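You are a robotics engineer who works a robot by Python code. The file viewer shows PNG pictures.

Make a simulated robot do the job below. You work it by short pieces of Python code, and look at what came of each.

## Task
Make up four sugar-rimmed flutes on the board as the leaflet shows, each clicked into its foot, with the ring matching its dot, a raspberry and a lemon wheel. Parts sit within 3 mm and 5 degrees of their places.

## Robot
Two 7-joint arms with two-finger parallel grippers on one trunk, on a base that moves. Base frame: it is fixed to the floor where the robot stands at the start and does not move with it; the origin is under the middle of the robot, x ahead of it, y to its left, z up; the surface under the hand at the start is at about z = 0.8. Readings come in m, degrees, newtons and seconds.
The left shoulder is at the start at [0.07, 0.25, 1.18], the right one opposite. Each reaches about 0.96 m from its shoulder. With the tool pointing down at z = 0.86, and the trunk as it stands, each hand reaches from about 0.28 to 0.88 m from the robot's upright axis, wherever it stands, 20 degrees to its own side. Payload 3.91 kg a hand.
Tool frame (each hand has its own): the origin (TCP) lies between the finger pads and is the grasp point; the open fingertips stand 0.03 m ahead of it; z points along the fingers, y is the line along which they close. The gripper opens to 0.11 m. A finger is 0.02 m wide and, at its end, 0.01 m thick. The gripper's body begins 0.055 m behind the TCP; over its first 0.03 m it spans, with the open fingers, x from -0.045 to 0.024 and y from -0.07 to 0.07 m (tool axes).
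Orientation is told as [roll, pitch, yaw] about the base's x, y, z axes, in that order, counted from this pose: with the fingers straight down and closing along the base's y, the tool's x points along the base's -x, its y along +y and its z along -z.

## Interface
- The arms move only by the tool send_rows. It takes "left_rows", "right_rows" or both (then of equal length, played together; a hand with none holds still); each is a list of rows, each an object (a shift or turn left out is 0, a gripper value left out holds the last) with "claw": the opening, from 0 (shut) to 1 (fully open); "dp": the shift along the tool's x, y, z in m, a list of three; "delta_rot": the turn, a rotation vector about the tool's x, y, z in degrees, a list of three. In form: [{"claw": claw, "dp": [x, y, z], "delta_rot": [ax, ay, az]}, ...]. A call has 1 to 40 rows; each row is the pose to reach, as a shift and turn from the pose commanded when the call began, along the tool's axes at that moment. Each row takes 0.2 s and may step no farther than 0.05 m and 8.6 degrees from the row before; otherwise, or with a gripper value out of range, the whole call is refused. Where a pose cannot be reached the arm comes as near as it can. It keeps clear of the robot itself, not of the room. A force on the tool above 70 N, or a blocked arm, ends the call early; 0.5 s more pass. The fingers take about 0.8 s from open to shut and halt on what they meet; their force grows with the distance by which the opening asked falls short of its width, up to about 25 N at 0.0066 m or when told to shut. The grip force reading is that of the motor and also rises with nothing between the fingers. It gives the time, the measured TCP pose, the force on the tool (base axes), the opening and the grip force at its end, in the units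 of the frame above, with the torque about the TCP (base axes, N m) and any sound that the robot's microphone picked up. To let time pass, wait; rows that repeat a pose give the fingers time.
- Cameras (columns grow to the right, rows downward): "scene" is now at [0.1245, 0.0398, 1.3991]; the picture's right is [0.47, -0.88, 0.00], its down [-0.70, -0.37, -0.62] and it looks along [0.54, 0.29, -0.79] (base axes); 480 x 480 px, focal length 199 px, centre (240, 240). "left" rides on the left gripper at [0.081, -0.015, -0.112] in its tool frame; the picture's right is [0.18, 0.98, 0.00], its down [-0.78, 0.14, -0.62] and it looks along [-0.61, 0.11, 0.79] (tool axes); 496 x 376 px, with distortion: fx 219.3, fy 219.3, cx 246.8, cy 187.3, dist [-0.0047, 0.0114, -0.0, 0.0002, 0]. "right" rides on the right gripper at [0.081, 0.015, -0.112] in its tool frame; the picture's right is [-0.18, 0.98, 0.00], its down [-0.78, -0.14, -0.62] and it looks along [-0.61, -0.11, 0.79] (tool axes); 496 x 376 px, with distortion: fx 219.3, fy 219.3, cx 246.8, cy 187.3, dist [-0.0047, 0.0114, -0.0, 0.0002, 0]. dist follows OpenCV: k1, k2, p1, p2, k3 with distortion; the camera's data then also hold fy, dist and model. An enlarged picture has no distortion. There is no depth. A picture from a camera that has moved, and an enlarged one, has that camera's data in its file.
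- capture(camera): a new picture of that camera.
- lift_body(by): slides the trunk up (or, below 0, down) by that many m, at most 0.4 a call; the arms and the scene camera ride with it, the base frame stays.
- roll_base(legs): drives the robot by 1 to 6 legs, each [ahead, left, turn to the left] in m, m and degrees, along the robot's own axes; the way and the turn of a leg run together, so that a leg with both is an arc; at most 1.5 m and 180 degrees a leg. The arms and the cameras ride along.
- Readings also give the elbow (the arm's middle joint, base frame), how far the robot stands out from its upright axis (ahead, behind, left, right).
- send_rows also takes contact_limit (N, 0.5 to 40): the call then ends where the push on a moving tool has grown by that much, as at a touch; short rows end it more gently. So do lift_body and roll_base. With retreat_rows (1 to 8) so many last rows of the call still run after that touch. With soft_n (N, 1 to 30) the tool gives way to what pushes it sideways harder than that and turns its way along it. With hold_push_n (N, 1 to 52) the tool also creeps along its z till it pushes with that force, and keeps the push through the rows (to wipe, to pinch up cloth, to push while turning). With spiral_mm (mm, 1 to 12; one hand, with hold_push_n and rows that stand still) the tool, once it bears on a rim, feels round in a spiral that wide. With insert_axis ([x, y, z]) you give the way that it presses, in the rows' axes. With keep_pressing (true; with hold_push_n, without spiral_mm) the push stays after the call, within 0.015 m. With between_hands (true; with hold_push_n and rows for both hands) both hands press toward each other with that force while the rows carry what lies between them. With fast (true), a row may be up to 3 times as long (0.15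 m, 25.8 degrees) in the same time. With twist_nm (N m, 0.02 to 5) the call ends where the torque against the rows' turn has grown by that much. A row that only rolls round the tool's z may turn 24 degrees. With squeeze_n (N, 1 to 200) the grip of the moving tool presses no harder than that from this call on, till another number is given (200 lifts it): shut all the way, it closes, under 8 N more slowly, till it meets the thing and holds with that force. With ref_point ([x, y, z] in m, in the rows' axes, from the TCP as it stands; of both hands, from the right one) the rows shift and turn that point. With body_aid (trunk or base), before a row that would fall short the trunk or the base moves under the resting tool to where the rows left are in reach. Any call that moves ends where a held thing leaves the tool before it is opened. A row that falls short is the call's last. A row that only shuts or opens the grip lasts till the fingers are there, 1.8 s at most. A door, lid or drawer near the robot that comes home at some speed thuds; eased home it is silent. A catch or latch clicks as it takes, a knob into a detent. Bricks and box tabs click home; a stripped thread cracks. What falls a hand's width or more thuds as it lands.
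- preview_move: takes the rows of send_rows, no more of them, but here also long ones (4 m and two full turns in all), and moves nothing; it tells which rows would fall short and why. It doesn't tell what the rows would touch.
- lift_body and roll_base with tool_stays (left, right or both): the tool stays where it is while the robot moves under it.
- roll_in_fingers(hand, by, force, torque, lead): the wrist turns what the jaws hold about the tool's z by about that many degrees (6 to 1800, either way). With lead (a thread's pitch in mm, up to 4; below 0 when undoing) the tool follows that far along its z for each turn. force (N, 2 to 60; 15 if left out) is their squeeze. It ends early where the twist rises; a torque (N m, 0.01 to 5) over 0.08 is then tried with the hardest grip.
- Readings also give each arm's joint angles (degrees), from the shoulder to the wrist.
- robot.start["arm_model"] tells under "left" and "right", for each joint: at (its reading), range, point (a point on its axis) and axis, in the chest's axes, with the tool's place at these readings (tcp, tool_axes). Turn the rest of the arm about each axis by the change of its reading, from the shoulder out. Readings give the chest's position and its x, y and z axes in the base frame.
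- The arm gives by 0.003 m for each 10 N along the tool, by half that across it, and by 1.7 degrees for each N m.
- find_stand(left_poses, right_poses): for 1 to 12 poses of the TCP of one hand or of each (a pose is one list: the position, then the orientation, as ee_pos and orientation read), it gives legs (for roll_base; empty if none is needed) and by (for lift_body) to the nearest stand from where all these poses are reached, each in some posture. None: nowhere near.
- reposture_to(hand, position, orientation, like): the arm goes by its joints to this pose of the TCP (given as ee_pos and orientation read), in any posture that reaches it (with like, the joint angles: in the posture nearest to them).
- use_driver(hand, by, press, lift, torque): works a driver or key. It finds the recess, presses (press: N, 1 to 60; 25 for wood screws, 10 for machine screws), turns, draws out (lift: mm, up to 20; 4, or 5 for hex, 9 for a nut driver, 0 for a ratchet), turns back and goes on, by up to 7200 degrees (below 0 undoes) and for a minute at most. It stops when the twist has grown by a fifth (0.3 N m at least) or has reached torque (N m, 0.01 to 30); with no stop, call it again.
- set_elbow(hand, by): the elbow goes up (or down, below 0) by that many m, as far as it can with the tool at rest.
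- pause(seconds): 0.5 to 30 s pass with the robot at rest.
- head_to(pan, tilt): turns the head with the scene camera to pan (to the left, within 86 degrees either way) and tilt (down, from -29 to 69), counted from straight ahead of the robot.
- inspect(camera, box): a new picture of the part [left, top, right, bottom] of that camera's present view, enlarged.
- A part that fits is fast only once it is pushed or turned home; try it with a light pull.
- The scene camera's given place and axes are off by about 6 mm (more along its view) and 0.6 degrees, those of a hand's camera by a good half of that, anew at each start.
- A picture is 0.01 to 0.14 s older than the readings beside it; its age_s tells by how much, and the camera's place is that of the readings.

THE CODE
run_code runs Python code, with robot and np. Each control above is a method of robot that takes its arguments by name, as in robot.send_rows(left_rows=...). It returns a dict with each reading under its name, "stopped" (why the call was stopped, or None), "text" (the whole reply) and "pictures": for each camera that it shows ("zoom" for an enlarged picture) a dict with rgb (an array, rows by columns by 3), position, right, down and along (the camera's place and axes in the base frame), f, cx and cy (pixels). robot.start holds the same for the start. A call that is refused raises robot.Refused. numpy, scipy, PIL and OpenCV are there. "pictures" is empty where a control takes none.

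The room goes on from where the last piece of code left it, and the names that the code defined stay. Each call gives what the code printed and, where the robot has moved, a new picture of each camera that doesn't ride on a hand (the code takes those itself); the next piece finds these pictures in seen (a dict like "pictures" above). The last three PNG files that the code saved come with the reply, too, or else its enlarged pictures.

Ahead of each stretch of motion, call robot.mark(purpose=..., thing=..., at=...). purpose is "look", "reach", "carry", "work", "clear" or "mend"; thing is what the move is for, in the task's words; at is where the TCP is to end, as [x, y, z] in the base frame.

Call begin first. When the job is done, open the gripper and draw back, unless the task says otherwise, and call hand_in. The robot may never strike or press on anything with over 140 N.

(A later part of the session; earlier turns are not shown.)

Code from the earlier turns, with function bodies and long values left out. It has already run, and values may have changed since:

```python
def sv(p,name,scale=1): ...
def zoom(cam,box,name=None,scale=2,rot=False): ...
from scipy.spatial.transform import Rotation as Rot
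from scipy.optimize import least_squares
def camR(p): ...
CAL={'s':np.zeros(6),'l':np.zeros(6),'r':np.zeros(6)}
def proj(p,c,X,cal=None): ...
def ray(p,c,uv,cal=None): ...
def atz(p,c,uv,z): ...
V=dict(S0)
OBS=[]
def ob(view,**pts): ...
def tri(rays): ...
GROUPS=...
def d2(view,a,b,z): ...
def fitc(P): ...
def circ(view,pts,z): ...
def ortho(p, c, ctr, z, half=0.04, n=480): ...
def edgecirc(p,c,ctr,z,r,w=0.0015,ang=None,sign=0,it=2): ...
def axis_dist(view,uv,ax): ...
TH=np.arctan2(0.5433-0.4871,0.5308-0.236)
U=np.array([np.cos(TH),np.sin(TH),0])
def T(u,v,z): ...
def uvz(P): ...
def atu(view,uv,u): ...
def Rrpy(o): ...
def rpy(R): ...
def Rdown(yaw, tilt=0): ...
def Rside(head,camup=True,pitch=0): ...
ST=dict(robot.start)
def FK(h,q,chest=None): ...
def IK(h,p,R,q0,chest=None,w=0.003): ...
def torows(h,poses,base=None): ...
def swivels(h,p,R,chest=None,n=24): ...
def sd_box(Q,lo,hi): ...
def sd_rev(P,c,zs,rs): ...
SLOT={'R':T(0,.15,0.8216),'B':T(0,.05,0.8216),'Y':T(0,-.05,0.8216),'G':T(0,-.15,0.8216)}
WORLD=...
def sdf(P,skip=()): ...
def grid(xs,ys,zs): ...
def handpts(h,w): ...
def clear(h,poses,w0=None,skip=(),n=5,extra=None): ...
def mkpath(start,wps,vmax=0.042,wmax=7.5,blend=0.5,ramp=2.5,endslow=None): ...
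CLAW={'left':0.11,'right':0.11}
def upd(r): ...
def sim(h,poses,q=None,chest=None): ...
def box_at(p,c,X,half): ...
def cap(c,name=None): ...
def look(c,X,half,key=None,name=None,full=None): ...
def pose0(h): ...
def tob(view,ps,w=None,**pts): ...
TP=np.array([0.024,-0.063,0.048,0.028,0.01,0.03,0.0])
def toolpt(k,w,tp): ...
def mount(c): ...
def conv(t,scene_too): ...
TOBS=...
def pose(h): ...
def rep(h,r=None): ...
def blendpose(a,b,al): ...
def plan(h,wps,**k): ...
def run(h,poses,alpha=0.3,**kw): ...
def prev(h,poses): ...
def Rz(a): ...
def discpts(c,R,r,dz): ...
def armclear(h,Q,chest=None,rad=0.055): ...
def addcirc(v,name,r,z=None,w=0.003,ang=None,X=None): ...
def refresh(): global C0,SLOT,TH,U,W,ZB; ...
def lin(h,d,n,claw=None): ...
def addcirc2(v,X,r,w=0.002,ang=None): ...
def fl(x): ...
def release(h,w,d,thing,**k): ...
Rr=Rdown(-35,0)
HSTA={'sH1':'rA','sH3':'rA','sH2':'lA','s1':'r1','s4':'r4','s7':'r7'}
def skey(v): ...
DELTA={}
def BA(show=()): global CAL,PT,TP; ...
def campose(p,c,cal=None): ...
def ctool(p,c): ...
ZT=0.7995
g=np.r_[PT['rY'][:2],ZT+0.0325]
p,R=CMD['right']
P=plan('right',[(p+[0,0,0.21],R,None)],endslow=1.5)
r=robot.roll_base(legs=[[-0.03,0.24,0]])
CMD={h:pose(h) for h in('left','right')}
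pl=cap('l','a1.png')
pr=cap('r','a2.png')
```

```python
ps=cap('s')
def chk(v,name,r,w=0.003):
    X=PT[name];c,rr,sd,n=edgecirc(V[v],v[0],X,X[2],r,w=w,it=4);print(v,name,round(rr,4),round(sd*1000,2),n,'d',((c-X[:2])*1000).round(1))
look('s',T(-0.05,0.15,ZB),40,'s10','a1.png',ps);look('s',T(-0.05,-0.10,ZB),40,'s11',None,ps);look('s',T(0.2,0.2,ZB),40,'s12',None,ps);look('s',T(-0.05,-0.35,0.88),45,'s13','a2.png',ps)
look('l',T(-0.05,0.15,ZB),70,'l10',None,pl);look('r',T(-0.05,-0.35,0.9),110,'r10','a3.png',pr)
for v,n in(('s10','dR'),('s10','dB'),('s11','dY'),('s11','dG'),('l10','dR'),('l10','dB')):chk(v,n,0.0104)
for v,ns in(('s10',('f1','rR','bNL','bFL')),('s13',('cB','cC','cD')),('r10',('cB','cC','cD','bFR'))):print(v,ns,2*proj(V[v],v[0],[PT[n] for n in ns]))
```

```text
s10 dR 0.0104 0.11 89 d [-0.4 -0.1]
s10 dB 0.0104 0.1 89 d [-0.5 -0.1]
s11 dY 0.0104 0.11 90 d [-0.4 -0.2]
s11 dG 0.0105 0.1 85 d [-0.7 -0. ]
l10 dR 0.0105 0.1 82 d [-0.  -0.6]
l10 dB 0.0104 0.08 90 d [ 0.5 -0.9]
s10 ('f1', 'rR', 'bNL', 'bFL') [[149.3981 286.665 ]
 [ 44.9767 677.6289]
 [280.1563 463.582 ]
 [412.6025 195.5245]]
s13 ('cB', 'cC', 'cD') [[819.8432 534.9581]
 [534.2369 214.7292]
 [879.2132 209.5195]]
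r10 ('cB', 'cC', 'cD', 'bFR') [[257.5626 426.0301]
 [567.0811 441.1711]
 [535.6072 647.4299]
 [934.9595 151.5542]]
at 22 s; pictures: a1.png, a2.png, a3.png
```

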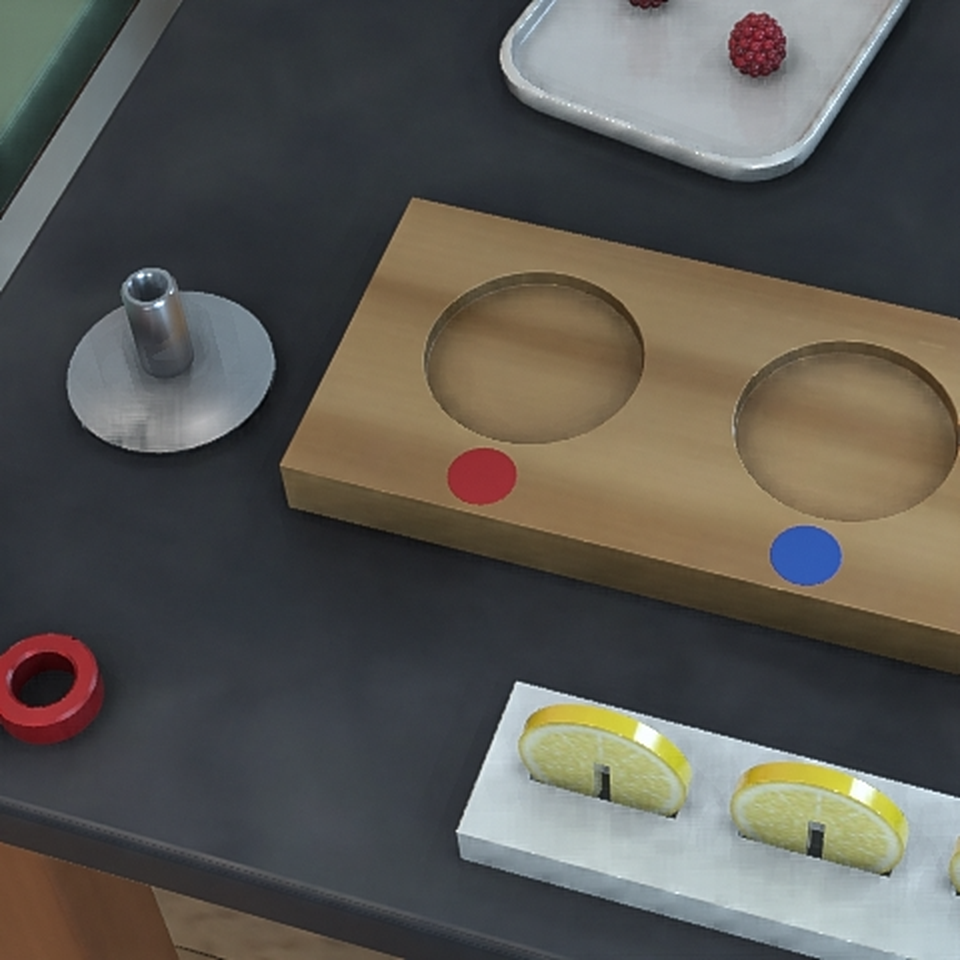

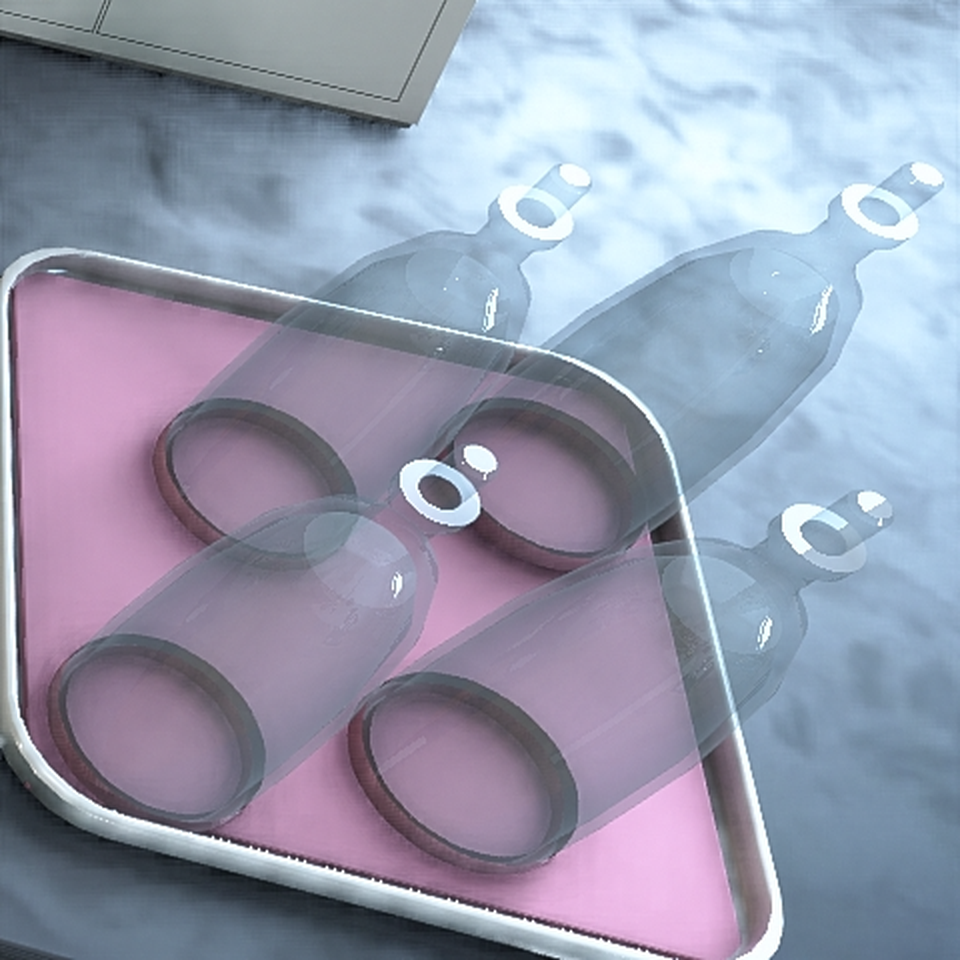

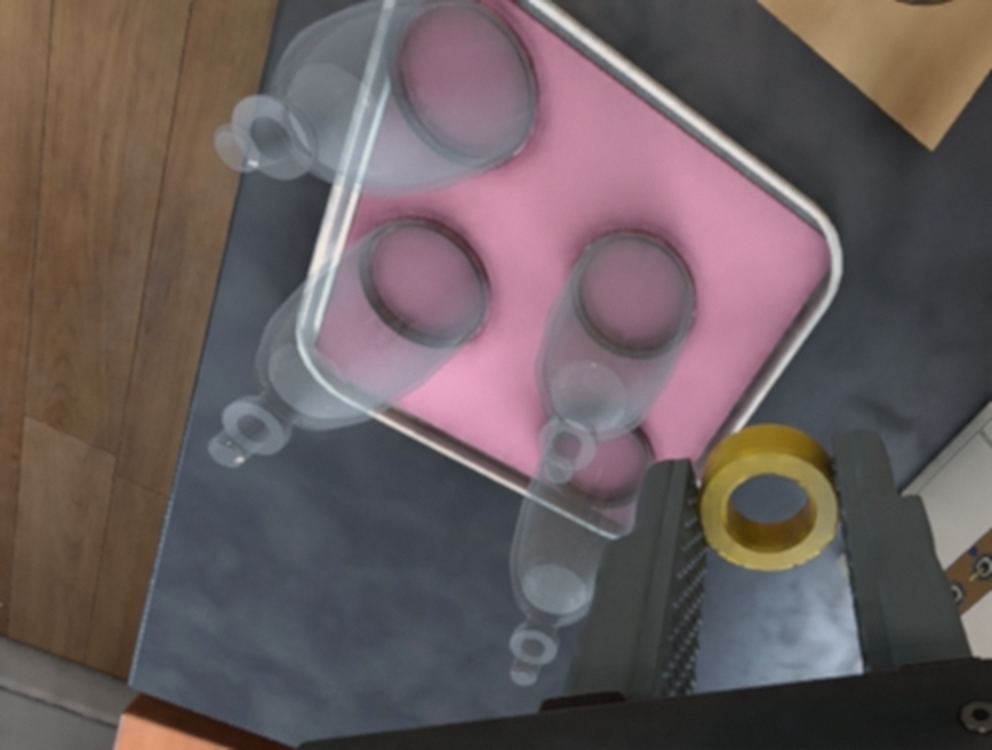

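```python
for v,n in(('s10','dR'),('s10','dB'),('s11','dY'),('s11','dG'),('l10','dR'),('l10','dB')):addcirc(v,n,0.0104)
ob('s10',f1=(150,287),bNL=(280,465),bFL=(414,197),kNL=(457,831),kFL=(516,682),be2=(757,44))
ob('s13',cA=(440,492),cB=(823,539),cC=(535,213),cD=(880,211),pA=(479,461),pB=(875,508),pC=(574,178),pD=(926,177),lc=(398,102))
ob('r10',cA=(266,130),cB=(254,427),cC=(567,442),cD=(534,647),bFR=(931,150))
ob('sD',cA=(321,388),pA=(336,348));ob('rB',pD=(436,405))
GROUPS[4].append('cA');GROUPS.append(['pA','pB','pC','pD'])
BA(('f1','f2','cA','cB','cC','cD','pA','pB','pC','pD','dR','dG'));refresh()
for k in 'ABCD':WORLD['f'+k]=('inv',PT['c'+k][:2])
ZT=PT['rY'][2]-0.010;print(ZT)
F1=np.r_[PT['f1'][:2],ZT];WORLD['f1']=('foot',F1)
for yaw in(0,10,30):
    R=Rdown(yaw,0);g=F1+[0,0,0.048]
    P=plan('left',[(g+[0,0.01,0.15],R,0.05),(g,R,0.04)]);Q,E=sim('left',P)
    print(yaw,len(P),Q[-1].round(),round(E,4),clear('left',P),prev('left',P))
```

```text
s10 dR [0.4388 0.5175] 0.0104 0.12 89 d [-0.4 -0.1]
s10 dB [0.4574 0.4193] 0.0104 0.09 87 d [-0.5 -0.1]
s11 dY [0.4761 0.3209] 0.0104 0.11 90 d [-0.4 -0.2]
s11 dG [0.4946 0.223 ] 0.0105 0.1 85 d [-0.7 -0. ]
l10 dR [0.4392 0.517 ] 0.0105 0.1 82 d [-0.1 -0.6]
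l10 dB [0.4583 0.4185] 0.0104 0.09 90 d [ 0.5 -0.9]
rms 0.6 [(('rA', 'cC'), array([0.9, 3.5])), (('rA', 'cB'), array([-3. ,  0.2])), (('s1', 'lc'), array([-2.6,  0. ]))] TP [ 0.0235 -0.0634  0.0458  0.0252  0.0097  0.0303  0.0008]
s [ 2.1 -0.2 -3.5] [ 0.02 -0.37  0.26] sd [0.8 1.  1.1] [0.08 0.06 0.06]
l [-3.2 -0.5  3.1] [ 0.23 -0.1   0.29] sd [0.2 0.6 0.8] [0.12 0.1  0.09]
r [-2.5  0.7 -3.7] [-0.4  -0.02 -0.36] sd [0.2 0.6 0.8] [0.11 0.08 0.08]
cA [0.4605 0.0695 0.9545] [0.5 0.5 1. ]
cB [ 0.4888 -0.0081  0.9543] [0.5 0.5 1. ]
cC [0.5574 0.0538 0.9544] [0.6 0.4 1. ]
cD [ 0.5985 -0.0233  0.9543] [0.6 0.5 1. ]
dG [0.4952 0.223  0.8224] [0.6 0.4 1. ]
dR [0.4391 0.5176 0.8224] [0.7 0.6 1. ]
f1 [0.4415 0.6355 0.8435] [0.8 0.8 1.1]
f2 [0.6939 0.6875 0.8435] [1.2 1.  1.2]
pA [0.4619 0.0689 0.9688] [0.6 0.5 1. ]
pB [ 0.4893 -0.0093  0.9689] [0.5 0.5 1. ]
pC [0.5589 0.053  0.9688] [0.6 0.4 1. ]
pD [ 0.5996 -0.0241  0.9688] [0.6 0.5 1. ]
[0.5145 0.3793] 10.783638753116351 0.8223797007788427 0.29984835927671316
0.7995593309591054
0 10 [ 42.  71. -56. 115.  72. -85.  40.] 0.0 [(('tip', 'f1'), 12, 8), (('fing', 'f1'), 12, 9), (('tip', 'table'), 18, 9), (('tip', 'board'), 24, 9), (('fing', 'board'), 29, 9)] every row is in reach
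10 10 [ 42.  71. -56. 115.  72. -85.  50.] 0.0 [(('tip', 'f1'), 12, 8), (('fing', 'f1'), 12, 9), (('tip', 'table'), 18, 9), (('tip', 'board'), 25, 9), (('fing', 'board'), 30, 9)] every row is in reach
30 10 [ 42.  71. -56. 115.  72. -85.  70.] 0.0 [(('tip', 'f1'), 12, 9), (('fing', 'f1'), 12, 9), (('tip', 'table'), 18, 9), (('tip', 'board'), 24, 9), (('fing', 'board'), 29, 9)] every row is in reach
at 22 s; pictures: scene
```

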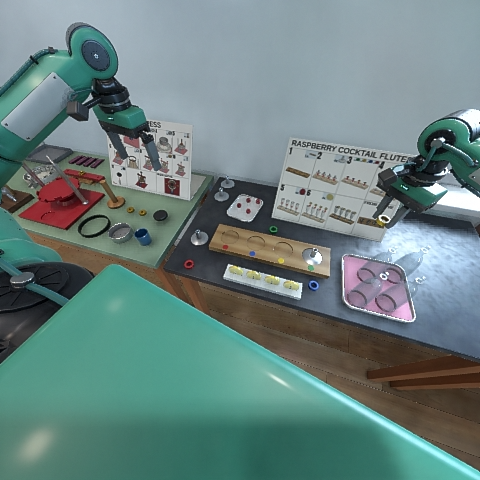

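```python
def foot_in_hand(h,key,Xtop,name='a1.png'):
    c=h[0];z=look(c,Xtop-[0,0,0.025],70,key,name)
    cc,rr,sd,n=edgecirc(z,c,Xtop,ZT+0.0025,0.0332,w=0.003,ang=np.degrees(np.arctan2(*pose(h)[1][1::-1,0]))+np.arange(-110,110,3),it=3)
    c2=edgecirc(z,c,cc,Xtop[2],0.008,w=0.001,it=3)
    print('disc',cc,round(rr,4),round(sd*1000,2),n,'stem',c2)
    p,R=pose(h);inh=R.T@(np.r_[cc,ZT]-p);print('in hand',inh);return inh,R
Rg=Rdown(5,0);g=F1+[0,0,0.048]
P=plan('left',[(g+[0,0.005,0.13],Rg,0.045),(g,Rg,0.036)],endslow=6);print(len(P))
robot.mark(purpose='reach',thing='foot',at=fl(g))
r=run('left',P+[(g,Rg,0.0)])
inh,Rgr=foot_in_hand('left','l11',PT['f1'])
```

```text
12
err mm [ 0.5  0.7 -0.5] deg [ 0.09 -0.06 -0.09]
left t 25.4 true [0.442  0.6361 0.847 ] [ 0.08 -0.07  4.91] read [0.4415, 0.6358, 0.8479] F [0.3, 0.6, -0.7] open 0.016 grip 25.2 q [41.7, 71.9, -55.6, 116.0, 72.1, -84.9, 45.8] elb [0.1428, 0.8613, 1.0789] chest z 1.1752
   left joints allow a turn about the tool's z of : [220.0, -130.0]
disc [0.4405 0.6362] 0.0332 0.03 74 stem (array([0.4404, 0.636 ]), np.float64(0.00758581166636418), np.float64(0.00020886513672158265), 74)
in hand [0.0016 0.0001 0.0475]
at 25 s; pictures: scene, a1.png
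```

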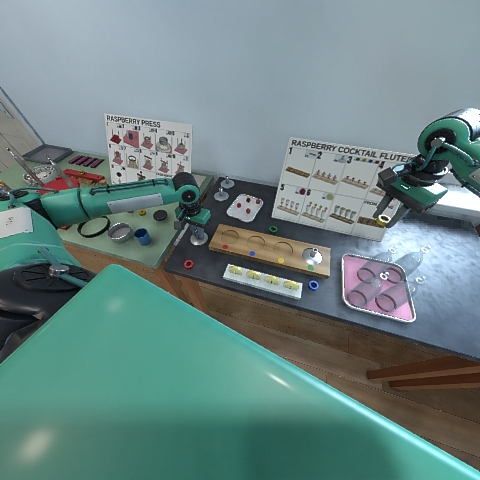

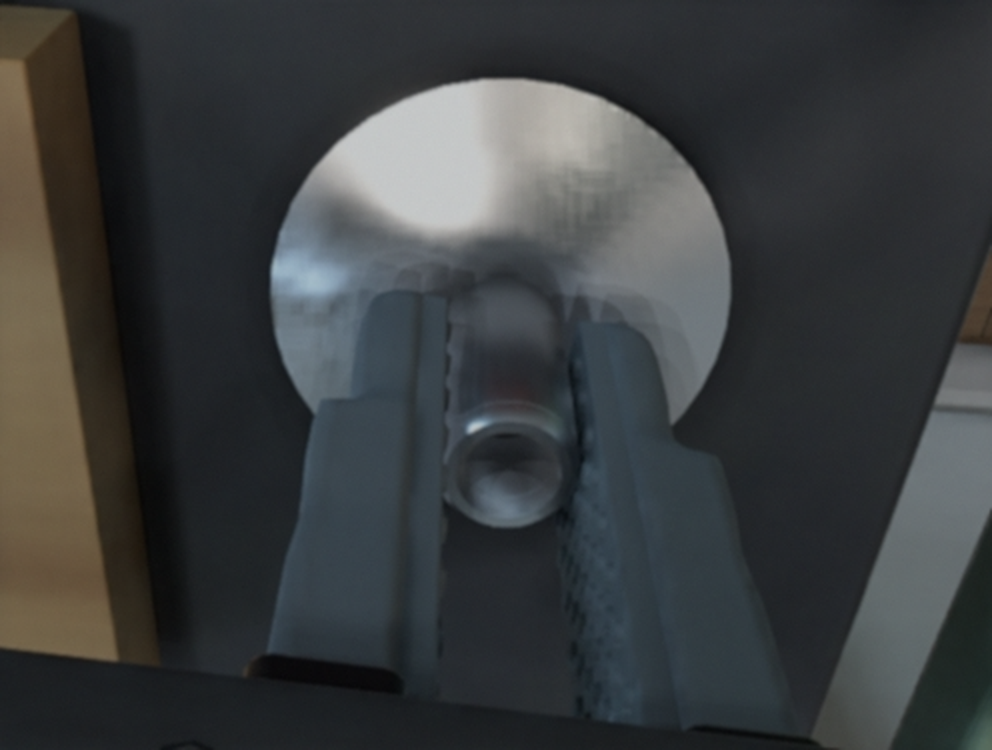

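```python
DOT={'R':'dR','B':'dB','Y':'dY','G':'dG'}
def hovercheck(h,k,inh,key,name='a1.png'):
    c=h[0];z=look(c,SLOT[k]-0.015*U,85,key,name)
    d,rr,sd,n=edgecirc(z,c,PT[DOT[k]],ZB,0.0104,w=0.003,it=4)
    tgt=d+0.0482*U[:2]
    rc=edgecirc(z,c,tgt,ZB,0.0342,w=0.001,ang=np.degrees(TH)+180+np.arange(-55,56,3),it=1)
    p,R=pose(h);fb=p+R@inh
    dc=edgecirc(z,c,fb,fb[2]+0.0025,0.0332,w=0.001,ang=np.degrees(np.arctan2(R[1,0],R[0,0]))+np.arange(-110,110,3))
    print('dot r',round(rr,5),round(sd*1000,2),'target',tgt,'slot',SLOT[k],'recess',rc,'\nfoot',fb,'disc',dc,'shift mm',((tgt-fb[:2])*1000).round(2))
    return tgt-fb[:2],fb[2]-ZB
del WORLD['f1'];p,R=CMD['left']
Rp=Rgr;hov=SLOT['R']+[0,0,0.008]-Rp@inh
P=plan('left',[(p+[0,0,0.06],R,None),(hov+[0,0,0.03],Rp,None),(hov,Rp,None)],endslow=6,vmax=0.035)
print(len(P),clear('left',P,extra=discpts(inh,R,0.033,[0]),skip=('table',)))
robot.mark(purpose='carry',thing='foot to the red place on the board',at=fl(hov-[0,0,0.013]))
r=run('left',P)
sh,hz=hovercheck('left','R',inh,'l12')
```

```text
9 [(('held', 'board'), 9, 8), (('tip', 'board'), 26, 8), (('fing', 'board'), 51, 0), (('held', 'rack'), 81, 8), (('body', 'board'), 92, 0)]
err mm [ 0.3 -0.9  1.9] deg [ 0.08 -0.05  0.02]
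left t 27.5 true [0.4882 0.5256 0.8797] [ 0.16 -0.12  4.93] read [0.4882, 0.5254, 0.8796] F [-0.1, -0.4, 0.0] open 0.016 grip 24.9 q [50.7, 54.5, -57.2, 113.7, 69.5, -97.7, 56.6] elb [0.2396, 0.8013, 1.0285] chest z 1.1772
   left joints allow a turn about the tool's z of : [230.0, -120.0]
dot r 0.01045 0.04 target [0.486  0.5266] slot [0.4864 0.5266 0.8224] recess (array([0.486 , 0.5264]), np.float64(0.0340478413689523), np.float64(6.44537075144337e-05), 37) 
foot [0.4867 0.5258 0.8323] disc (array([0.4867, 0.5257]), np.float64(0.03316887447001915), np.float64(0.00010110079116670393), 74) shift mm [-0.69  0.87]
at 28 s; pictures: scene, a1.png
```

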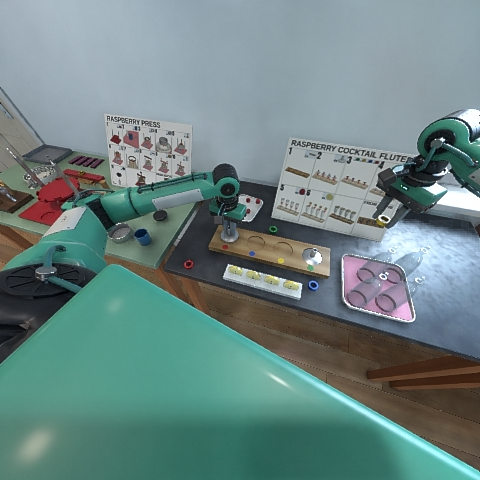

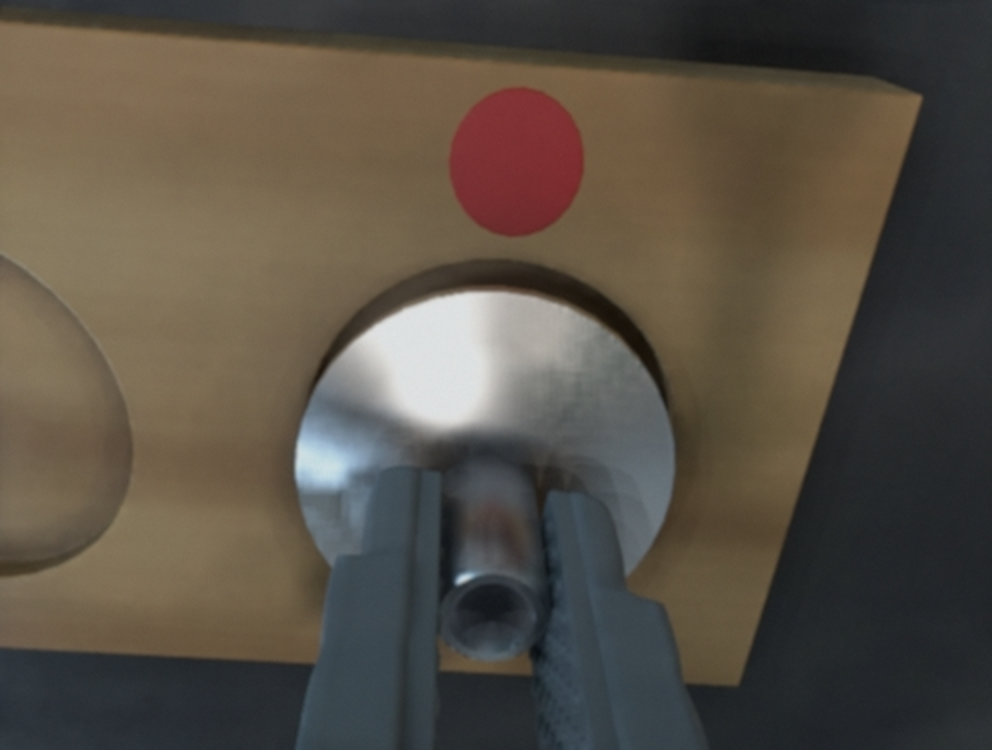

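```python
def lower(h,sh,depth,lim=4,n=None,**kw):
    p,R=CMD[h];n=n or max(3,int(np.ceil(depth/0.004)))
    P=[(p+np.r_[np.array(sh)*min(1,(i+1)/1.5),-depth*(i+1)/n],R,None) for i in range(n)]
    return run(h,P,contact_limit=lim,**kw)
r=lower('left',[-0.00055,0.0005],0.020)
p,R=pose('left');print('foot bottom',p+R@inh,'ZB',ZB)
z=look('l',SLOT['R']-0.015*U,85,'l13','a1.png')
```

```text
err mm [-0.5 -1.6  4.9] deg [-0.01  0.05  0.  ]
left t 29.1 true [0.487  0.5252 0.8633] [ 0.1  -0.04  4.92] read [0.4872, 0.5256, 0.8669] F [-0.4, 0.1, 0.5] open 0.016 grip 24.9 q [49.4, 54.4, -57.8, 113.2, 68.1, -96.2, 56.2] elb [0.2372, 0.8006, 1.0236] chest z 1.1771
STOPPED stopped in row 5 (left hand): the force on the tool changed by as much as was asked; the commanded pose now lies on the row's line, as far along as the tool got
   left joints allow a turn about the tool's z of : [230.0, -120.0]
   stopped in row 5 (left hand) : the force on the tool changed by as much as was asked; the commanded pose now lies on the row's line, as far along as the tool got
foot bottom [0.4854 0.5253 0.8158] ZB 0.8223797007788427
at 29 s; pictures: scene, a1.png
```

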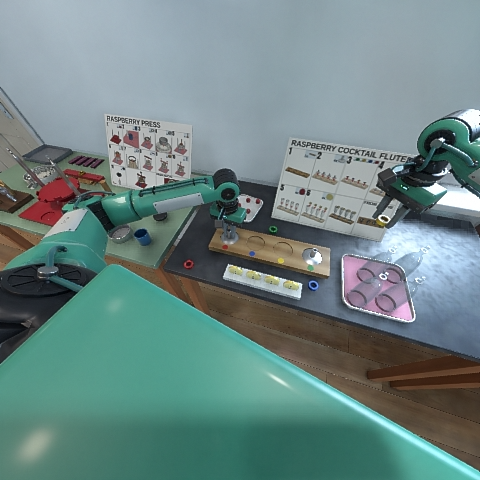

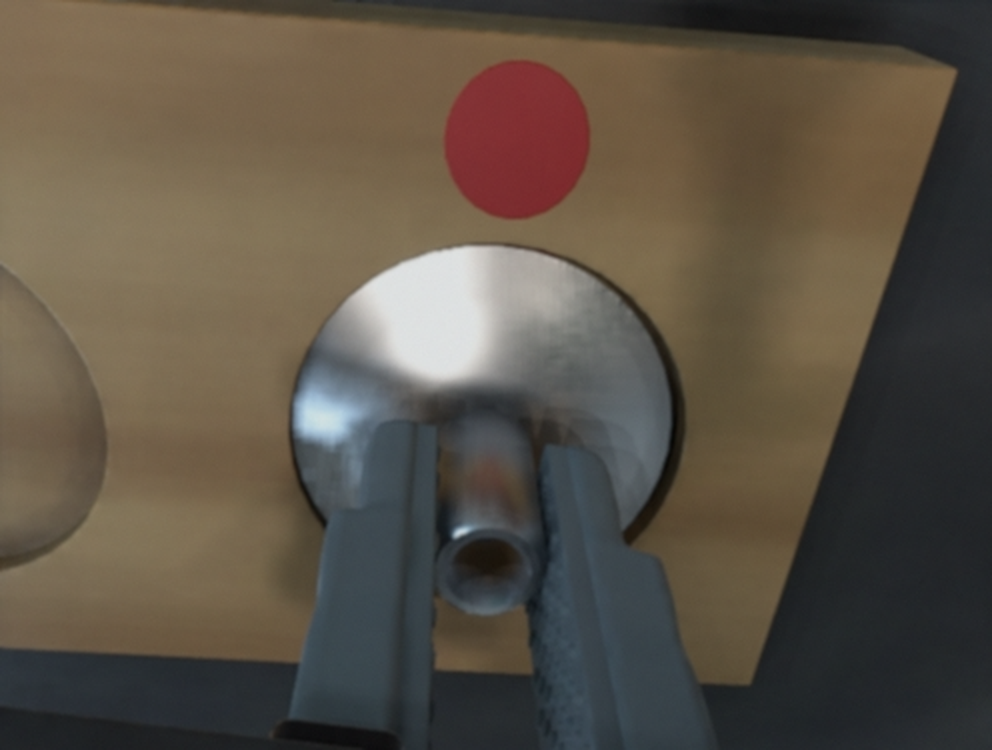

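```python
d,rr,sd,n=edgecirc(V['l13'],'l',PT['dR'],ZB,0.0104,w=0.003,it=4);print(d,rr,sd,'camera z error est',(rr/0.01045-1)*(V['l13']['position'][2]-ZB))
WORLD['sR']=('foot',np.r_[SLOT['R'][:2],ZB-0.005]);WORLD['sG']=('foot',np.r_[SLOT['G'][:2],ZB-0.005])
p,R=CMD['left'];CMD['left']=(0.5*(p+np.array(ST['left_ee_pos'])),R)
r=release('left',0.034,np.array([0,0,0.05]),'foot')
F2=np.r_[PT['f2'][:2],ZT];WORLD['f2']=('foot',F2)
sv(V['s12'],'a1.png',2);print(2*proj(V['s12'],'s',[PT['f2'],PT['be1']]))
for yaw,tilt in((10,0),(10,10)):
    R=Rdown(yaw,tilt);g=F2+[0,0,0.030]-0.018*R[:,2]
    P=plan('left',[(g+[-0.02,-0.015,0.08],R,0.04),(g,R,0.036)],endslow=6);Q,E=sim('left',P)
    print(yaw,len(P),Q[-1].round(),round(E,4),clear('left',P),prev('left',P))
```

```text
[0.4375 0.517 ] 0.010335802093864152 2.23866271278306e-05 camera z error est -0.0016700247068047603
err mm [-0.9  0.3 -0.7] deg [-0.07 -0.01  0.11]
left t 30.6 true [0.4862 0.5257 0.9144] [ 0.03 -0.04  5.03] read [0.4855, 0.525, 0.9145] F [-0.5, -0.4, 0.0] open 0.0342 grip 0.1 q [53.2, 54.7, -55.1, 115.3, 72.6, -101.4, 57.7] elb [0.2482, 0.8037, 1.0402] chest z 1.1772
   left joints allow a turn about the tool's z of : [230.0, -120.0]
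[[328.9682 344.1753]
 [547.9761 542.8216]]
10 11 [ 63.  41. -58.  57.  66. -90.  20.] 0.0 [(('tip', 'f2'), 8, 8), (('fing', 'f2'), 10, 10), (('tip', 'table'), 18, 10), (('tip', 'sR'), 24, 0), (('fing', 'table'), 45, 10)] every row is in reach
10 11 [ 59.  46. -56.  68.  62. -82.  26.] 0.0 [(('tip', 'f2'), 8, 8), (('fing', 'f2'), 10, 10), (('tip', 'table'), 17, 10), (('tip', 'sR'), 24, 0), (('fing', 'table'), 43, 10)] every row is in reach
at 31 s; pictures: scene, a1.png
```

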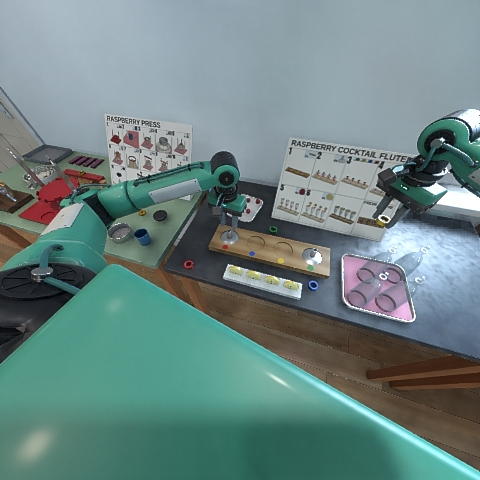

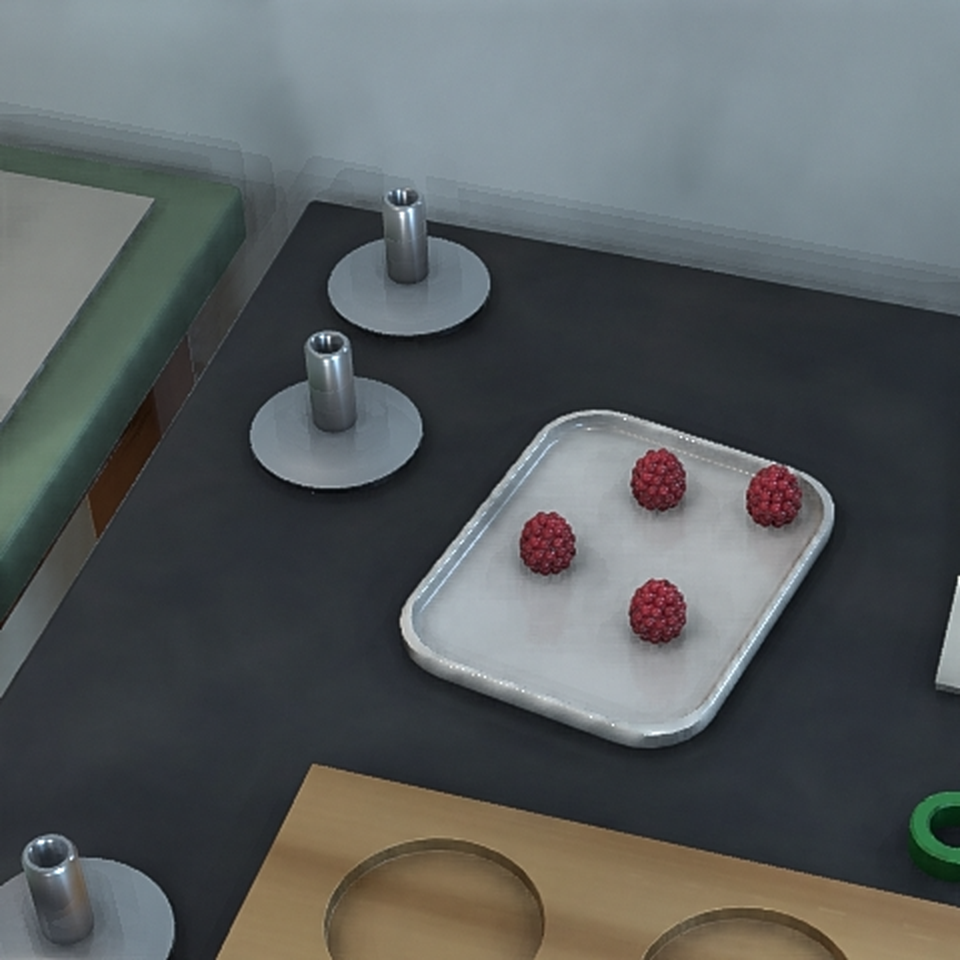

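```python
ob('sC',f3=(296,147));ob('s12',f3=(404,198),f2=(329,344),be1=(548,543),be2=(658,611),be3=(659,479),be4=(774,496),bFL=(314,765))
addcirc('l12','dR',0.0104);ob('l12',bNL=(922,96),bFL=(739,685))
GROUPS[2].append('f3');BA(('f2','f3','dR','be1','be2','be3','be4'));refresh()
def avgpose(h):
    return blendpose(pose(h),(np.array(ST[h+'_ee_pos'],float),Rrpy(ST[h+'_orientation'])),0.5)
def run(h,poses,alpha=0.25,**kw):
    rows=torows(h,poses,CMD[h]);r=robot.send_rows(**{h+'_rows':rows},**kw);upd(r)
    cs=[c for _,_,c in poses if c is not None]
    if cs:CLAW[h]=cs[-1]
    t=avgpose(h);tg=poses[-1][:2]
    print('err mm',((t[0]-tg[0])*1000).round(1),'deg',np.degrees(Rot.from_matrix(t[1]@tg[1].T).as_rotvec()).round(2))
    CMD[h]=t if r['stopped'] else blendpose(tg,t,alpha)
    rep(h,r);return r
F2=np.r_[PT['f2'][:2],ZT];WORLD['f2']=('foot',F2);F3=np.r_[PT['f3'][:2],ZT];WORLD['f3']=('foot',F3)
Rg=Rdown(10,0);g=F2+[0,0,0.048]
P=plan('left',[(g+[-0.01,-0.008,0.09],Rg,0.04),(g,Rg,0.036)],endslow=6);print(len(P),clear('left',P))
robot.mark(purpose='reach',thing='foot',at=fl(g))
r=run('left',P+[(g,Rg,0.0)])
inh,Rgr=foot_in_hand('left','l14',PT['f2'])
```

```text
l12 dR [0.4387 0.5176] 0.0104 0.04 88 d [-0.4  0. ]
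rms 0.59 [(('rA', 'cC'), array([0.9, 3.5])), (('rA', 'cB'), array([-3. ,  0.2])), (('s1', 'lc'), array([-2.6,  0. ]))] TP [ 0.0235 -0.0634  0.0458  0.0252  0.0097  0.0303  0.0008]
s [ 2.2 -0.2 -3.7] [ 0.01 -0.39  0.24] sd [0.7 1.  1.1] [0.08 0.06 0.05]
l [-3.2 -0.5  3.1] [ 0.25 -0.14  0.32] sd [0.2 0.6 0.8] [0.12 0.09 0.09]
r [-2.5  0.8 -3.8] [-0.39 -0.01 -0.37] sd [0.2 0.6 0.8] [0.11 0.08 0.07]
be1 [0.6651 0.5812 0.8124] [1.1 0.8 1.5]
be2 [0.652  0.5305 0.8121] [1.  0.7 1.4]
be3 [0.7144 0.5608 0.8123] [1.2 0.8 1.5]
be4 [0.7259 0.5192 0.8119] [1.2 0.7 1.4]
dR [0.4388 0.5176 0.8224] [0.6 0.5 1. ]
f2 [0.6935 0.6876 0.8436] [1.  0.9 1.1]
f3 [0.7855 0.7087 0.8435] [1.2 1.1 1.1]
[0.5143 0.3793] 10.801552007357548 0.8223751693855429 0.2998742925240253
12 [(('tip', 'f2'), 9, 9), (('fing', 'f2'), 10, 11), (('tip', 'table'), 18, 11), (('tip', 'sR'), 25, 0), (('fing', 'table'), 45, 11)]
err mm [-0.5 -0.5 -0.1] deg [-0.12 -0.25 -0.22]
left t 34.0 true [0.6931 0.6873 0.847 ] [-0.13 -0.25  9.76] read [0.6929, 0.6869, 0.8479] F [0.4, 0.5, 0.9] open 0.0165 grip 24.7 q [62.3, 42.2, -56.6, 59.3, 65.6, -90.6, 21.1] elb [0.3217, 0.7431, 1.0411] chest z 1.176
   left joints allow a turn about the tool's z of : [190.0, -200.0]
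disc [0.6919 0.6872] 0.033 0.03 74 stem (array([0.6915, 0.687 ]), np.float64(0.007470905807618986), np.float64(0.00014313373320500513), 88)
in hand [0.0014 0.0002 0.0475]
at 34 s; pictures: scene, a1.png
```

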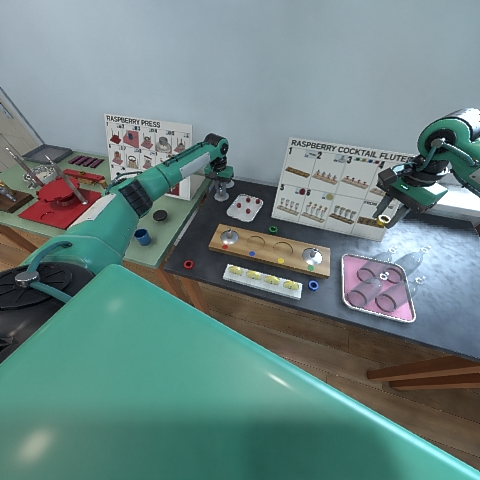

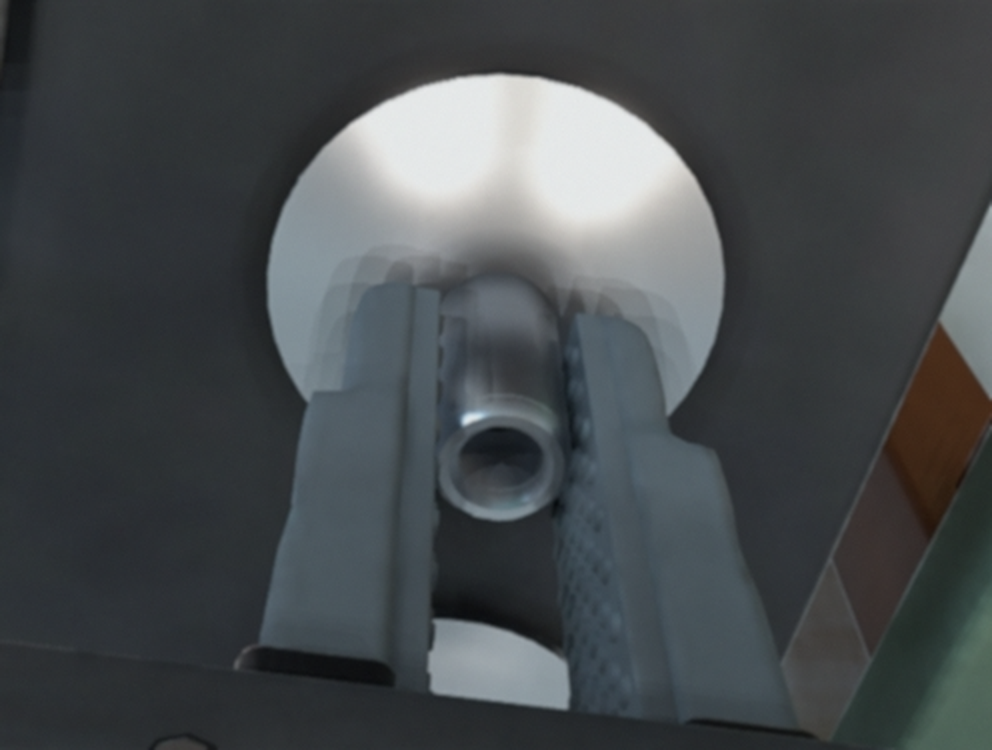

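```python
WORLD['dish']=('box',((0.115,0.07,0.79),(0.26,0.215,0.826)))
def scaled(z,c,cc,zz,rr,rtrue):
    t,_=campose(z,c);return t+(np.r_[cc,zz]-t)*rtrue/rr
def foot_in_hand(h,key,Xtop,name='a1.png',retake=True):
    c=h[0];z=look(c,Xtop-[0,0,0.025],70,key,name) if retake else V[key]
    p,R=ctool(z,c)
    cc,rr,sd,n=edgecirc(z,c,Xtop,ZT+0.0025,0.0332,w=0.003,ang=np.degrees(np.arctan2(R[1,0],R[0,0]))+np.arange(-110,110,3),it=3)
    X=scaled(z,c,cc,ZT+0.0025,rr,0.03318)-[0,0,0.0025]
    inh=R.T@(X-p);print('disc',X,round(rr,5),round(sd*1000,2),'in hand',inh);return inh,R
def hovercheck(h,k,inh,key,name='a1.png'):
    c=h[0];z=look(c,SLOT[k]-0.015*U,85,key,name)
    d,rr,sd,n=edgecirc(z,c,PT[DOT[k]],ZB,0.0104,w=0.003,it=4)
    D=scaled(z,c,d,ZB,rr,0.01045);tgt=D[:2]+0.0482*U[:2]
    rc=edgecirc(z,c,tgt,D[2],0.0342,w=0.001,ang=np.degrees(TH)+180+np.arange(-55,56,3),it=1)
    p,R=pose(h);fb=p+R@inh
    dc=edgecirc(z,c,fb,fb[2]+0.0025,0.0332,w=0.001,ang=np.degrees(np.arctan2(R[1,0],R[0,0]))+np.arange(-110,110,3))
    print('dot',D,round(sd*1000,2),'target',tgt,'slot',SLOT[k],'recess',rc,'\nfoot',fb,'disc',dc,'shift mm',((tgt-fb[:2])*1000).round(2),'by CMD',((SLOT[k]-(CMD[h][0]+CMD[h][1]@inh))*1000).round(2))
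    return tgt-fb[:2],fb[2]-D[2]
inh,Rgr=foot_in_hand('left','l14',PT['f2'],retake=False)
del WORLD['f2'];p,R=CMD['left']
Rp=R;hov=SLOT['B']+[0,0,0.008]-Rp@inh
P=plan('left',[(p+[-0.005,-0.005,0.075],R,None),(hov+[0.035,0.005,0.05],Rp,None),(hov,Rp,None)],endslow=6)
print(len(P),clear('left',P,extra=discpts(inh,R,0.033,[0]),skip=('table',)))
robot.mark(purpose='carry',thing='foot to the blue place on the board',at=fl(hov-[0,0,0.013]))
r=run('left',P)
sh,hz=hovercheck('left','B',inh,'l15')
```

```text
disc [0.6924 0.6874 0.7987] 0.03299 0.03 in hand [0.0009 0.0003 0.0483]
13 [(('held', 'board'), 9, 12), (('held', 'dish'), 21, 0), (('tip', 'board'), 27, 12), (('held', 'f3'), 34, 0), (('held', 'sR'), 36, 12)]
err mm [-1.2  0.5 -2. ] deg [-0.08 -0.   -0.09]
left t 37.1 true [0.5053 0.4293 0.8759] [-0.14 -0.09  9.81] read [0.504, 0.4282, 0.8776] F [-0.1, 0.1, -0.9] open 0.0165 grip 24.7 q [55.6, 41.6, -62.8, 110.2, 66.9, -100.5, 70.5] elb [0.3057, 0.7378, 1.0113] chest z 1.1761
   left joints allow a turn about the tool's z of : [240.0, -110.0]
dot [0.4576 0.4204 0.8205] 0.0 target [0.505  0.4294] slot [0.5049 0.4284 0.8224] recess (array([0.5052, 0.429 ]), np.float64(0.03414056412597894), np.float64(7.627168426675844e-05), 32) 
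foot [0.5044 0.4294 0.8275] disc (array([0.5044, 0.4293]), np.float64(0.033197532373708115), np.float64(7.781674021243939e-05), 74) shift mm [0.56 0.07] by CMD [ 0.29 -0.1  -7.51]
at 37 s; pictures: scene, a1.png
```

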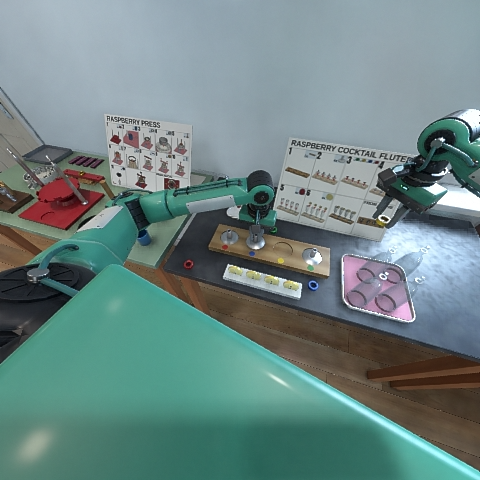

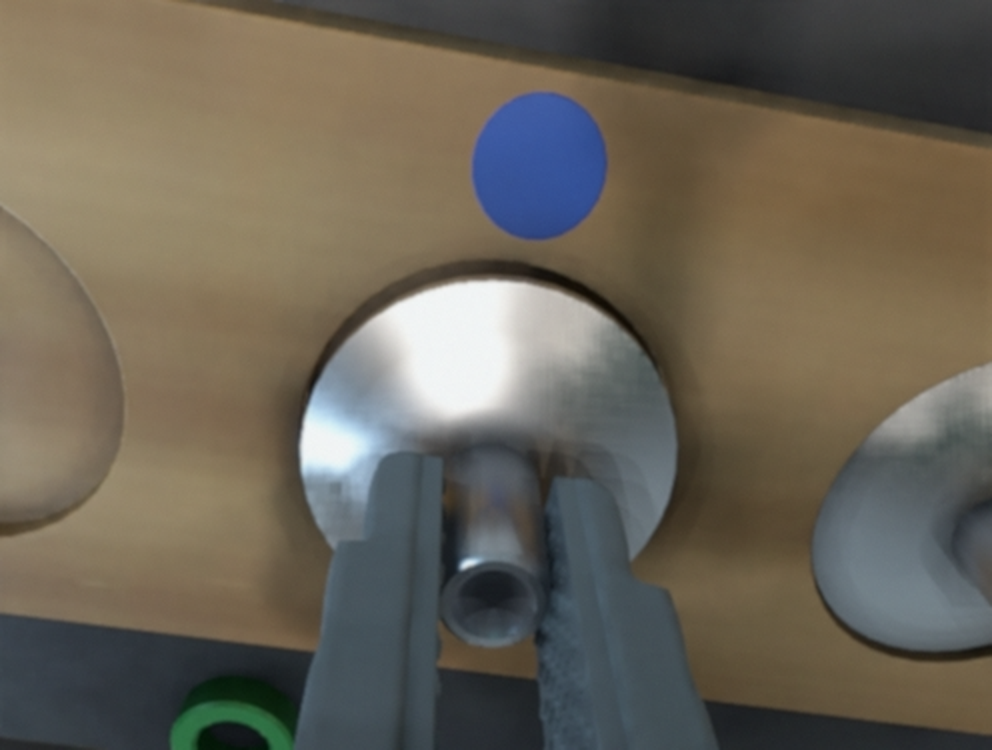

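```python
def seat(h,k,inh,sh,hz,key):
    r=lower(h,sh,hz+0.010)
    sh2,hz2=hovercheck(h,k,inh,key);print('height of foot bottom over board',hz2);return hz2
hz2=seat('left','B',inh,[0.0004,0],hz,'l16')
if hz2<-0.0035:
    r=release('left',0.034,np.array([0,0,0.05]),'foot');WORLD['sB']=('foot',np.r_[SLOT['B'][:2],ZB-0.005])
    for yaw,tilt in((14,12),(14,18),(14,24)):
        R=Rdown(yaw,tilt);g=F3+[0,0,0.030]-0.018*R[:,2]
        P=plan('left',[(g+[-0.03,-0.015,0.08],R,0.04),(g,R,0.036)],endslow=6);Q,E=sim('left',P)
        print(yaw,tilt,len(P),Q[-1].round(),round(E,4),clear('left',P),armclear('left',Q),prev('left',P)[:150])
```

```text
err mm [-1.8  0.7  4.2] deg [-0.04 -0.01 -0.09]
left t 38.7 true [0.5041 0.4288 0.8644] [-0.1  -0.02  9.77] read [0.5043, 0.4293, 0.8663] F [1.3, -0.1, 0.5] open 0.0165 grip 25.0 q [55.3, 41.8, -64.1, 109.7, 66.2, -98.9, 70.3] elb [0.3046, 0.7382, 1.0088] chest z 1.1765
STOPPED stopped in row 5 (left hand): the force on the tool changed by as much as was asked; the commanded pose now lies on the row's line, as far along as the tool got
   left joints allow a turn about the tool's z of : [240.0, -110.0]
   stopped in row 5 (left hand) : the force on the tool changed by as much as was asked; the commanded pose now lies on the row's line, as far along as the tool got
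dot [0.456  0.4197 0.8208] 0.02 target [0.5034 0.4287] slot [0.5049 0.4284 0.8224] recess (array([0.5028, 0.4287]), np.float64(0.03326974721954513), np.float64(0.0001954121972465589), 36) 
foot [0.5031 0.4289 0.8161] disc (array([0.5033, 0.4289]), np.float64(0.03319223876916951), np.float64(0.0002548442880946389), 74) shift mm [ 0.25 -0.14] by CMD [ 1.63 -0.73  5.37]
height of foot bottom over board -0.0047645411754930755
err mm [2.1 0.6 0.5] deg [-0.07 -0.03 -0.04]
left t 40.6 true [0.5061 0.4294 0.915 ] [-0.16 -0.05  9.69] read [0.5065, 0.43, 0.9167] F [0.6, 0.6, -0.1] open 0.0344 grip 0.0 q [60.3, 42.2, -63.2, 111.3, 71.4, -102.5, 72.0] elb [0.3148, 0.742, 1.0371] chest z 1.178
   left joints allow a turn about the tool's z of : [240.0, -100.0]
14 12 14 [ 70.  32. -62.  36.  64. -74.  15.] 0.0 [(('tip', 'f3'), 9, 11), (('fing', 'f3'), 10, 13), (('tip', 'table'), 16, 13), (('body', 'wall'), 24, 13), (('tip', 'sB'), 24, 0)] (np.float64(0.045), 'wall', 13) every row is in reach
14 18 14 [ 67.  37. -62.  46.  61. -70.  21.] 0.0 [(('tip', 'f3'), 9, 13), (('fing', 'f3'), 11, 13), (('tip', 'table'), 16, 13), (('tip', 'sB'), 24, 0), (('body', 'wall'), 33, 13)] (np.float64(0.066), 'wall', 13) every row is in reach
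14 24 14 [ 64.  40. -62.  53.  58. -65.  26.] 0.0 [(('tip', 'f3'), 8, 13), (('fing', 'f3'), 11, 13), (('tip', 'table'), 15, 13), (('tip', 'sB'), 24, 0), (('fing', 'table'), 40, 13)] (np.float64(0.078), 'leaf2', 13) every row is in reach
at 41 s; pictures: scene, a1.png
```

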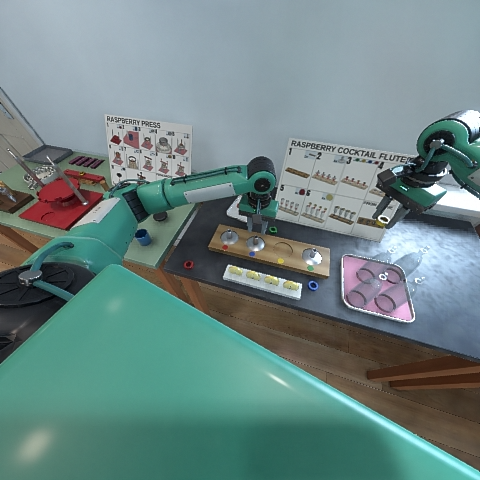

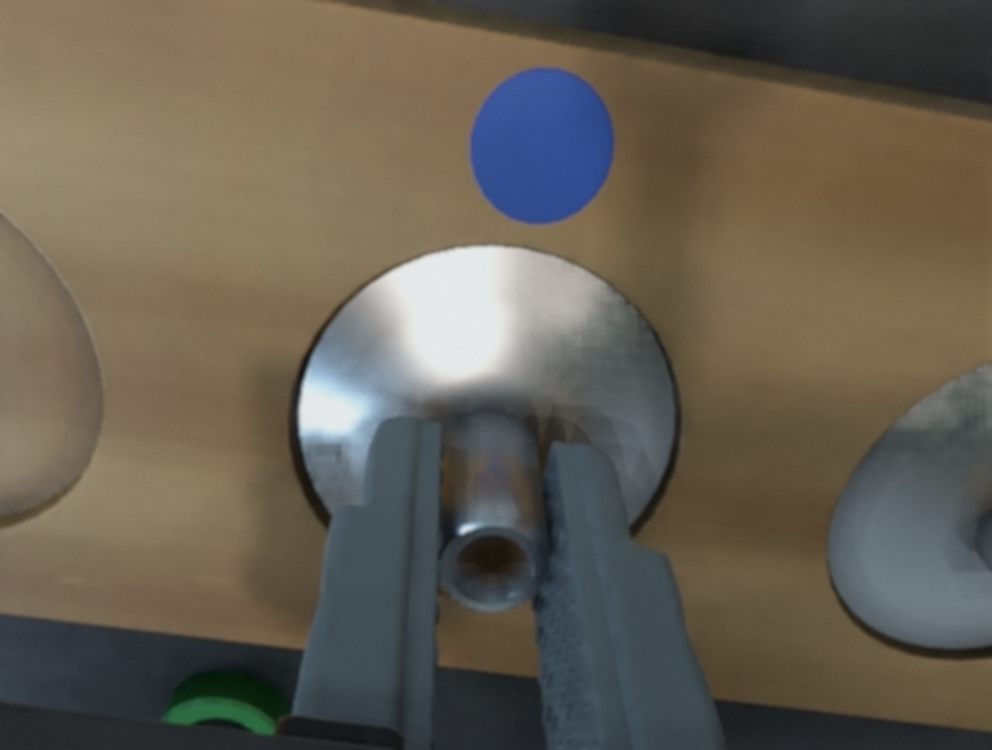

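```python
def run(h,poses,alpha=0.18,**kw):
    c0=CMD[h];rows=torows(h,poses,c0);r=robot.send_rows(**{h+'_rows':rows},**kw);upd(r)
    cs=[c for _,_,c in poses if c is not None]
    t=avgpose(h);tg=poses[-1][:2]
    if r['stopped'] and 'lies on the row' in r['stopped']:
        L=[c0]+[q[:2] for q in poses];D=[blendpose(L[i],L[i+1],s) for i in range(len(L)-1) for s in np.linspace(0,1,21)]
        tg=min(D,key=lambda q:np.linalg.norm(q[0]-t[0]));CMD[h]=blendpose(tg,t,alpha)
    elif r['stopped']: CMD[h]=t
    else: CMD[h]=blendpose(tg,t,alpha)
    if cs:CLAW[h]=cs[-1]
    print('err mm',((t[0]-tg[0])*1000).round(1),'deg',np.degrees(Rot.from_matrix(t[1]@tg[1].T).as_rotvec()).round(2))
    rep(h,r);return r
def rep(h,r=None):
    print(h,'t',ST['time_s'],'cmd',CMD[h][0],rpy(CMD[h][1]).round(1),'F',ST[h+'_wrist_force'],'open',ST[h+'_opening'],'grip',ST[h+'_grip_force'],'q',np.round(ST[h+'_joint angles']),'elb',ST[h+'_elbow'])
    if r is not None:
        if r['stopped']:print('STOPPED',r['stopped'])
        known=set(robot.start.keys())
        for k,v in r.items():
            if k not in known and 'joints allow' not in k and not k.startswith('stopped in'):print('  ',k,':',v)
Rg=Rdown(14,18);g=F3+[0,0,0.031]-0.018*Rg[:,2]
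P=plan('left',[(g+[-0.025,-0.01,0.085],Rg,0.04),(g,Rg,0.036)],endslow=6);print(len(P),clear('left',P))
robot.mark(purpose='reach',thing='foot',at=fl(g))
r=run('left',P+[(g,Rg,0.0)])
inh,Rgr=foot_in_hand('left','l17',PT['f3'])
```

```text
14 [(('tip', 'f3'), 10, 11), (('fing', 'f3'), 11, 13), (('tip', 'table'), 17, 13), (('tip', 'sB'), 25, 0), (('body', 'wall'), 33, 13)]
err mm [2.3 3.  0.4] deg [-0.05  0.24  0.03]
left t 44.1 cmd [0.7805 0.7079 0.8477] [  0. -18.  14.] F [0.6, -0.3, 0.1] open 0.0164 grip 25.3 q [ 67.  37. -61.  46.  61. -70.  21.] elb [0.3493, 0.7124, 1.0564]
disc [0.7849 0.711  0.7981] 0.0328 0.0 in hand [0.0123 0.0001 0.0474]
at 44 s; pictures: scene, a1.png
```

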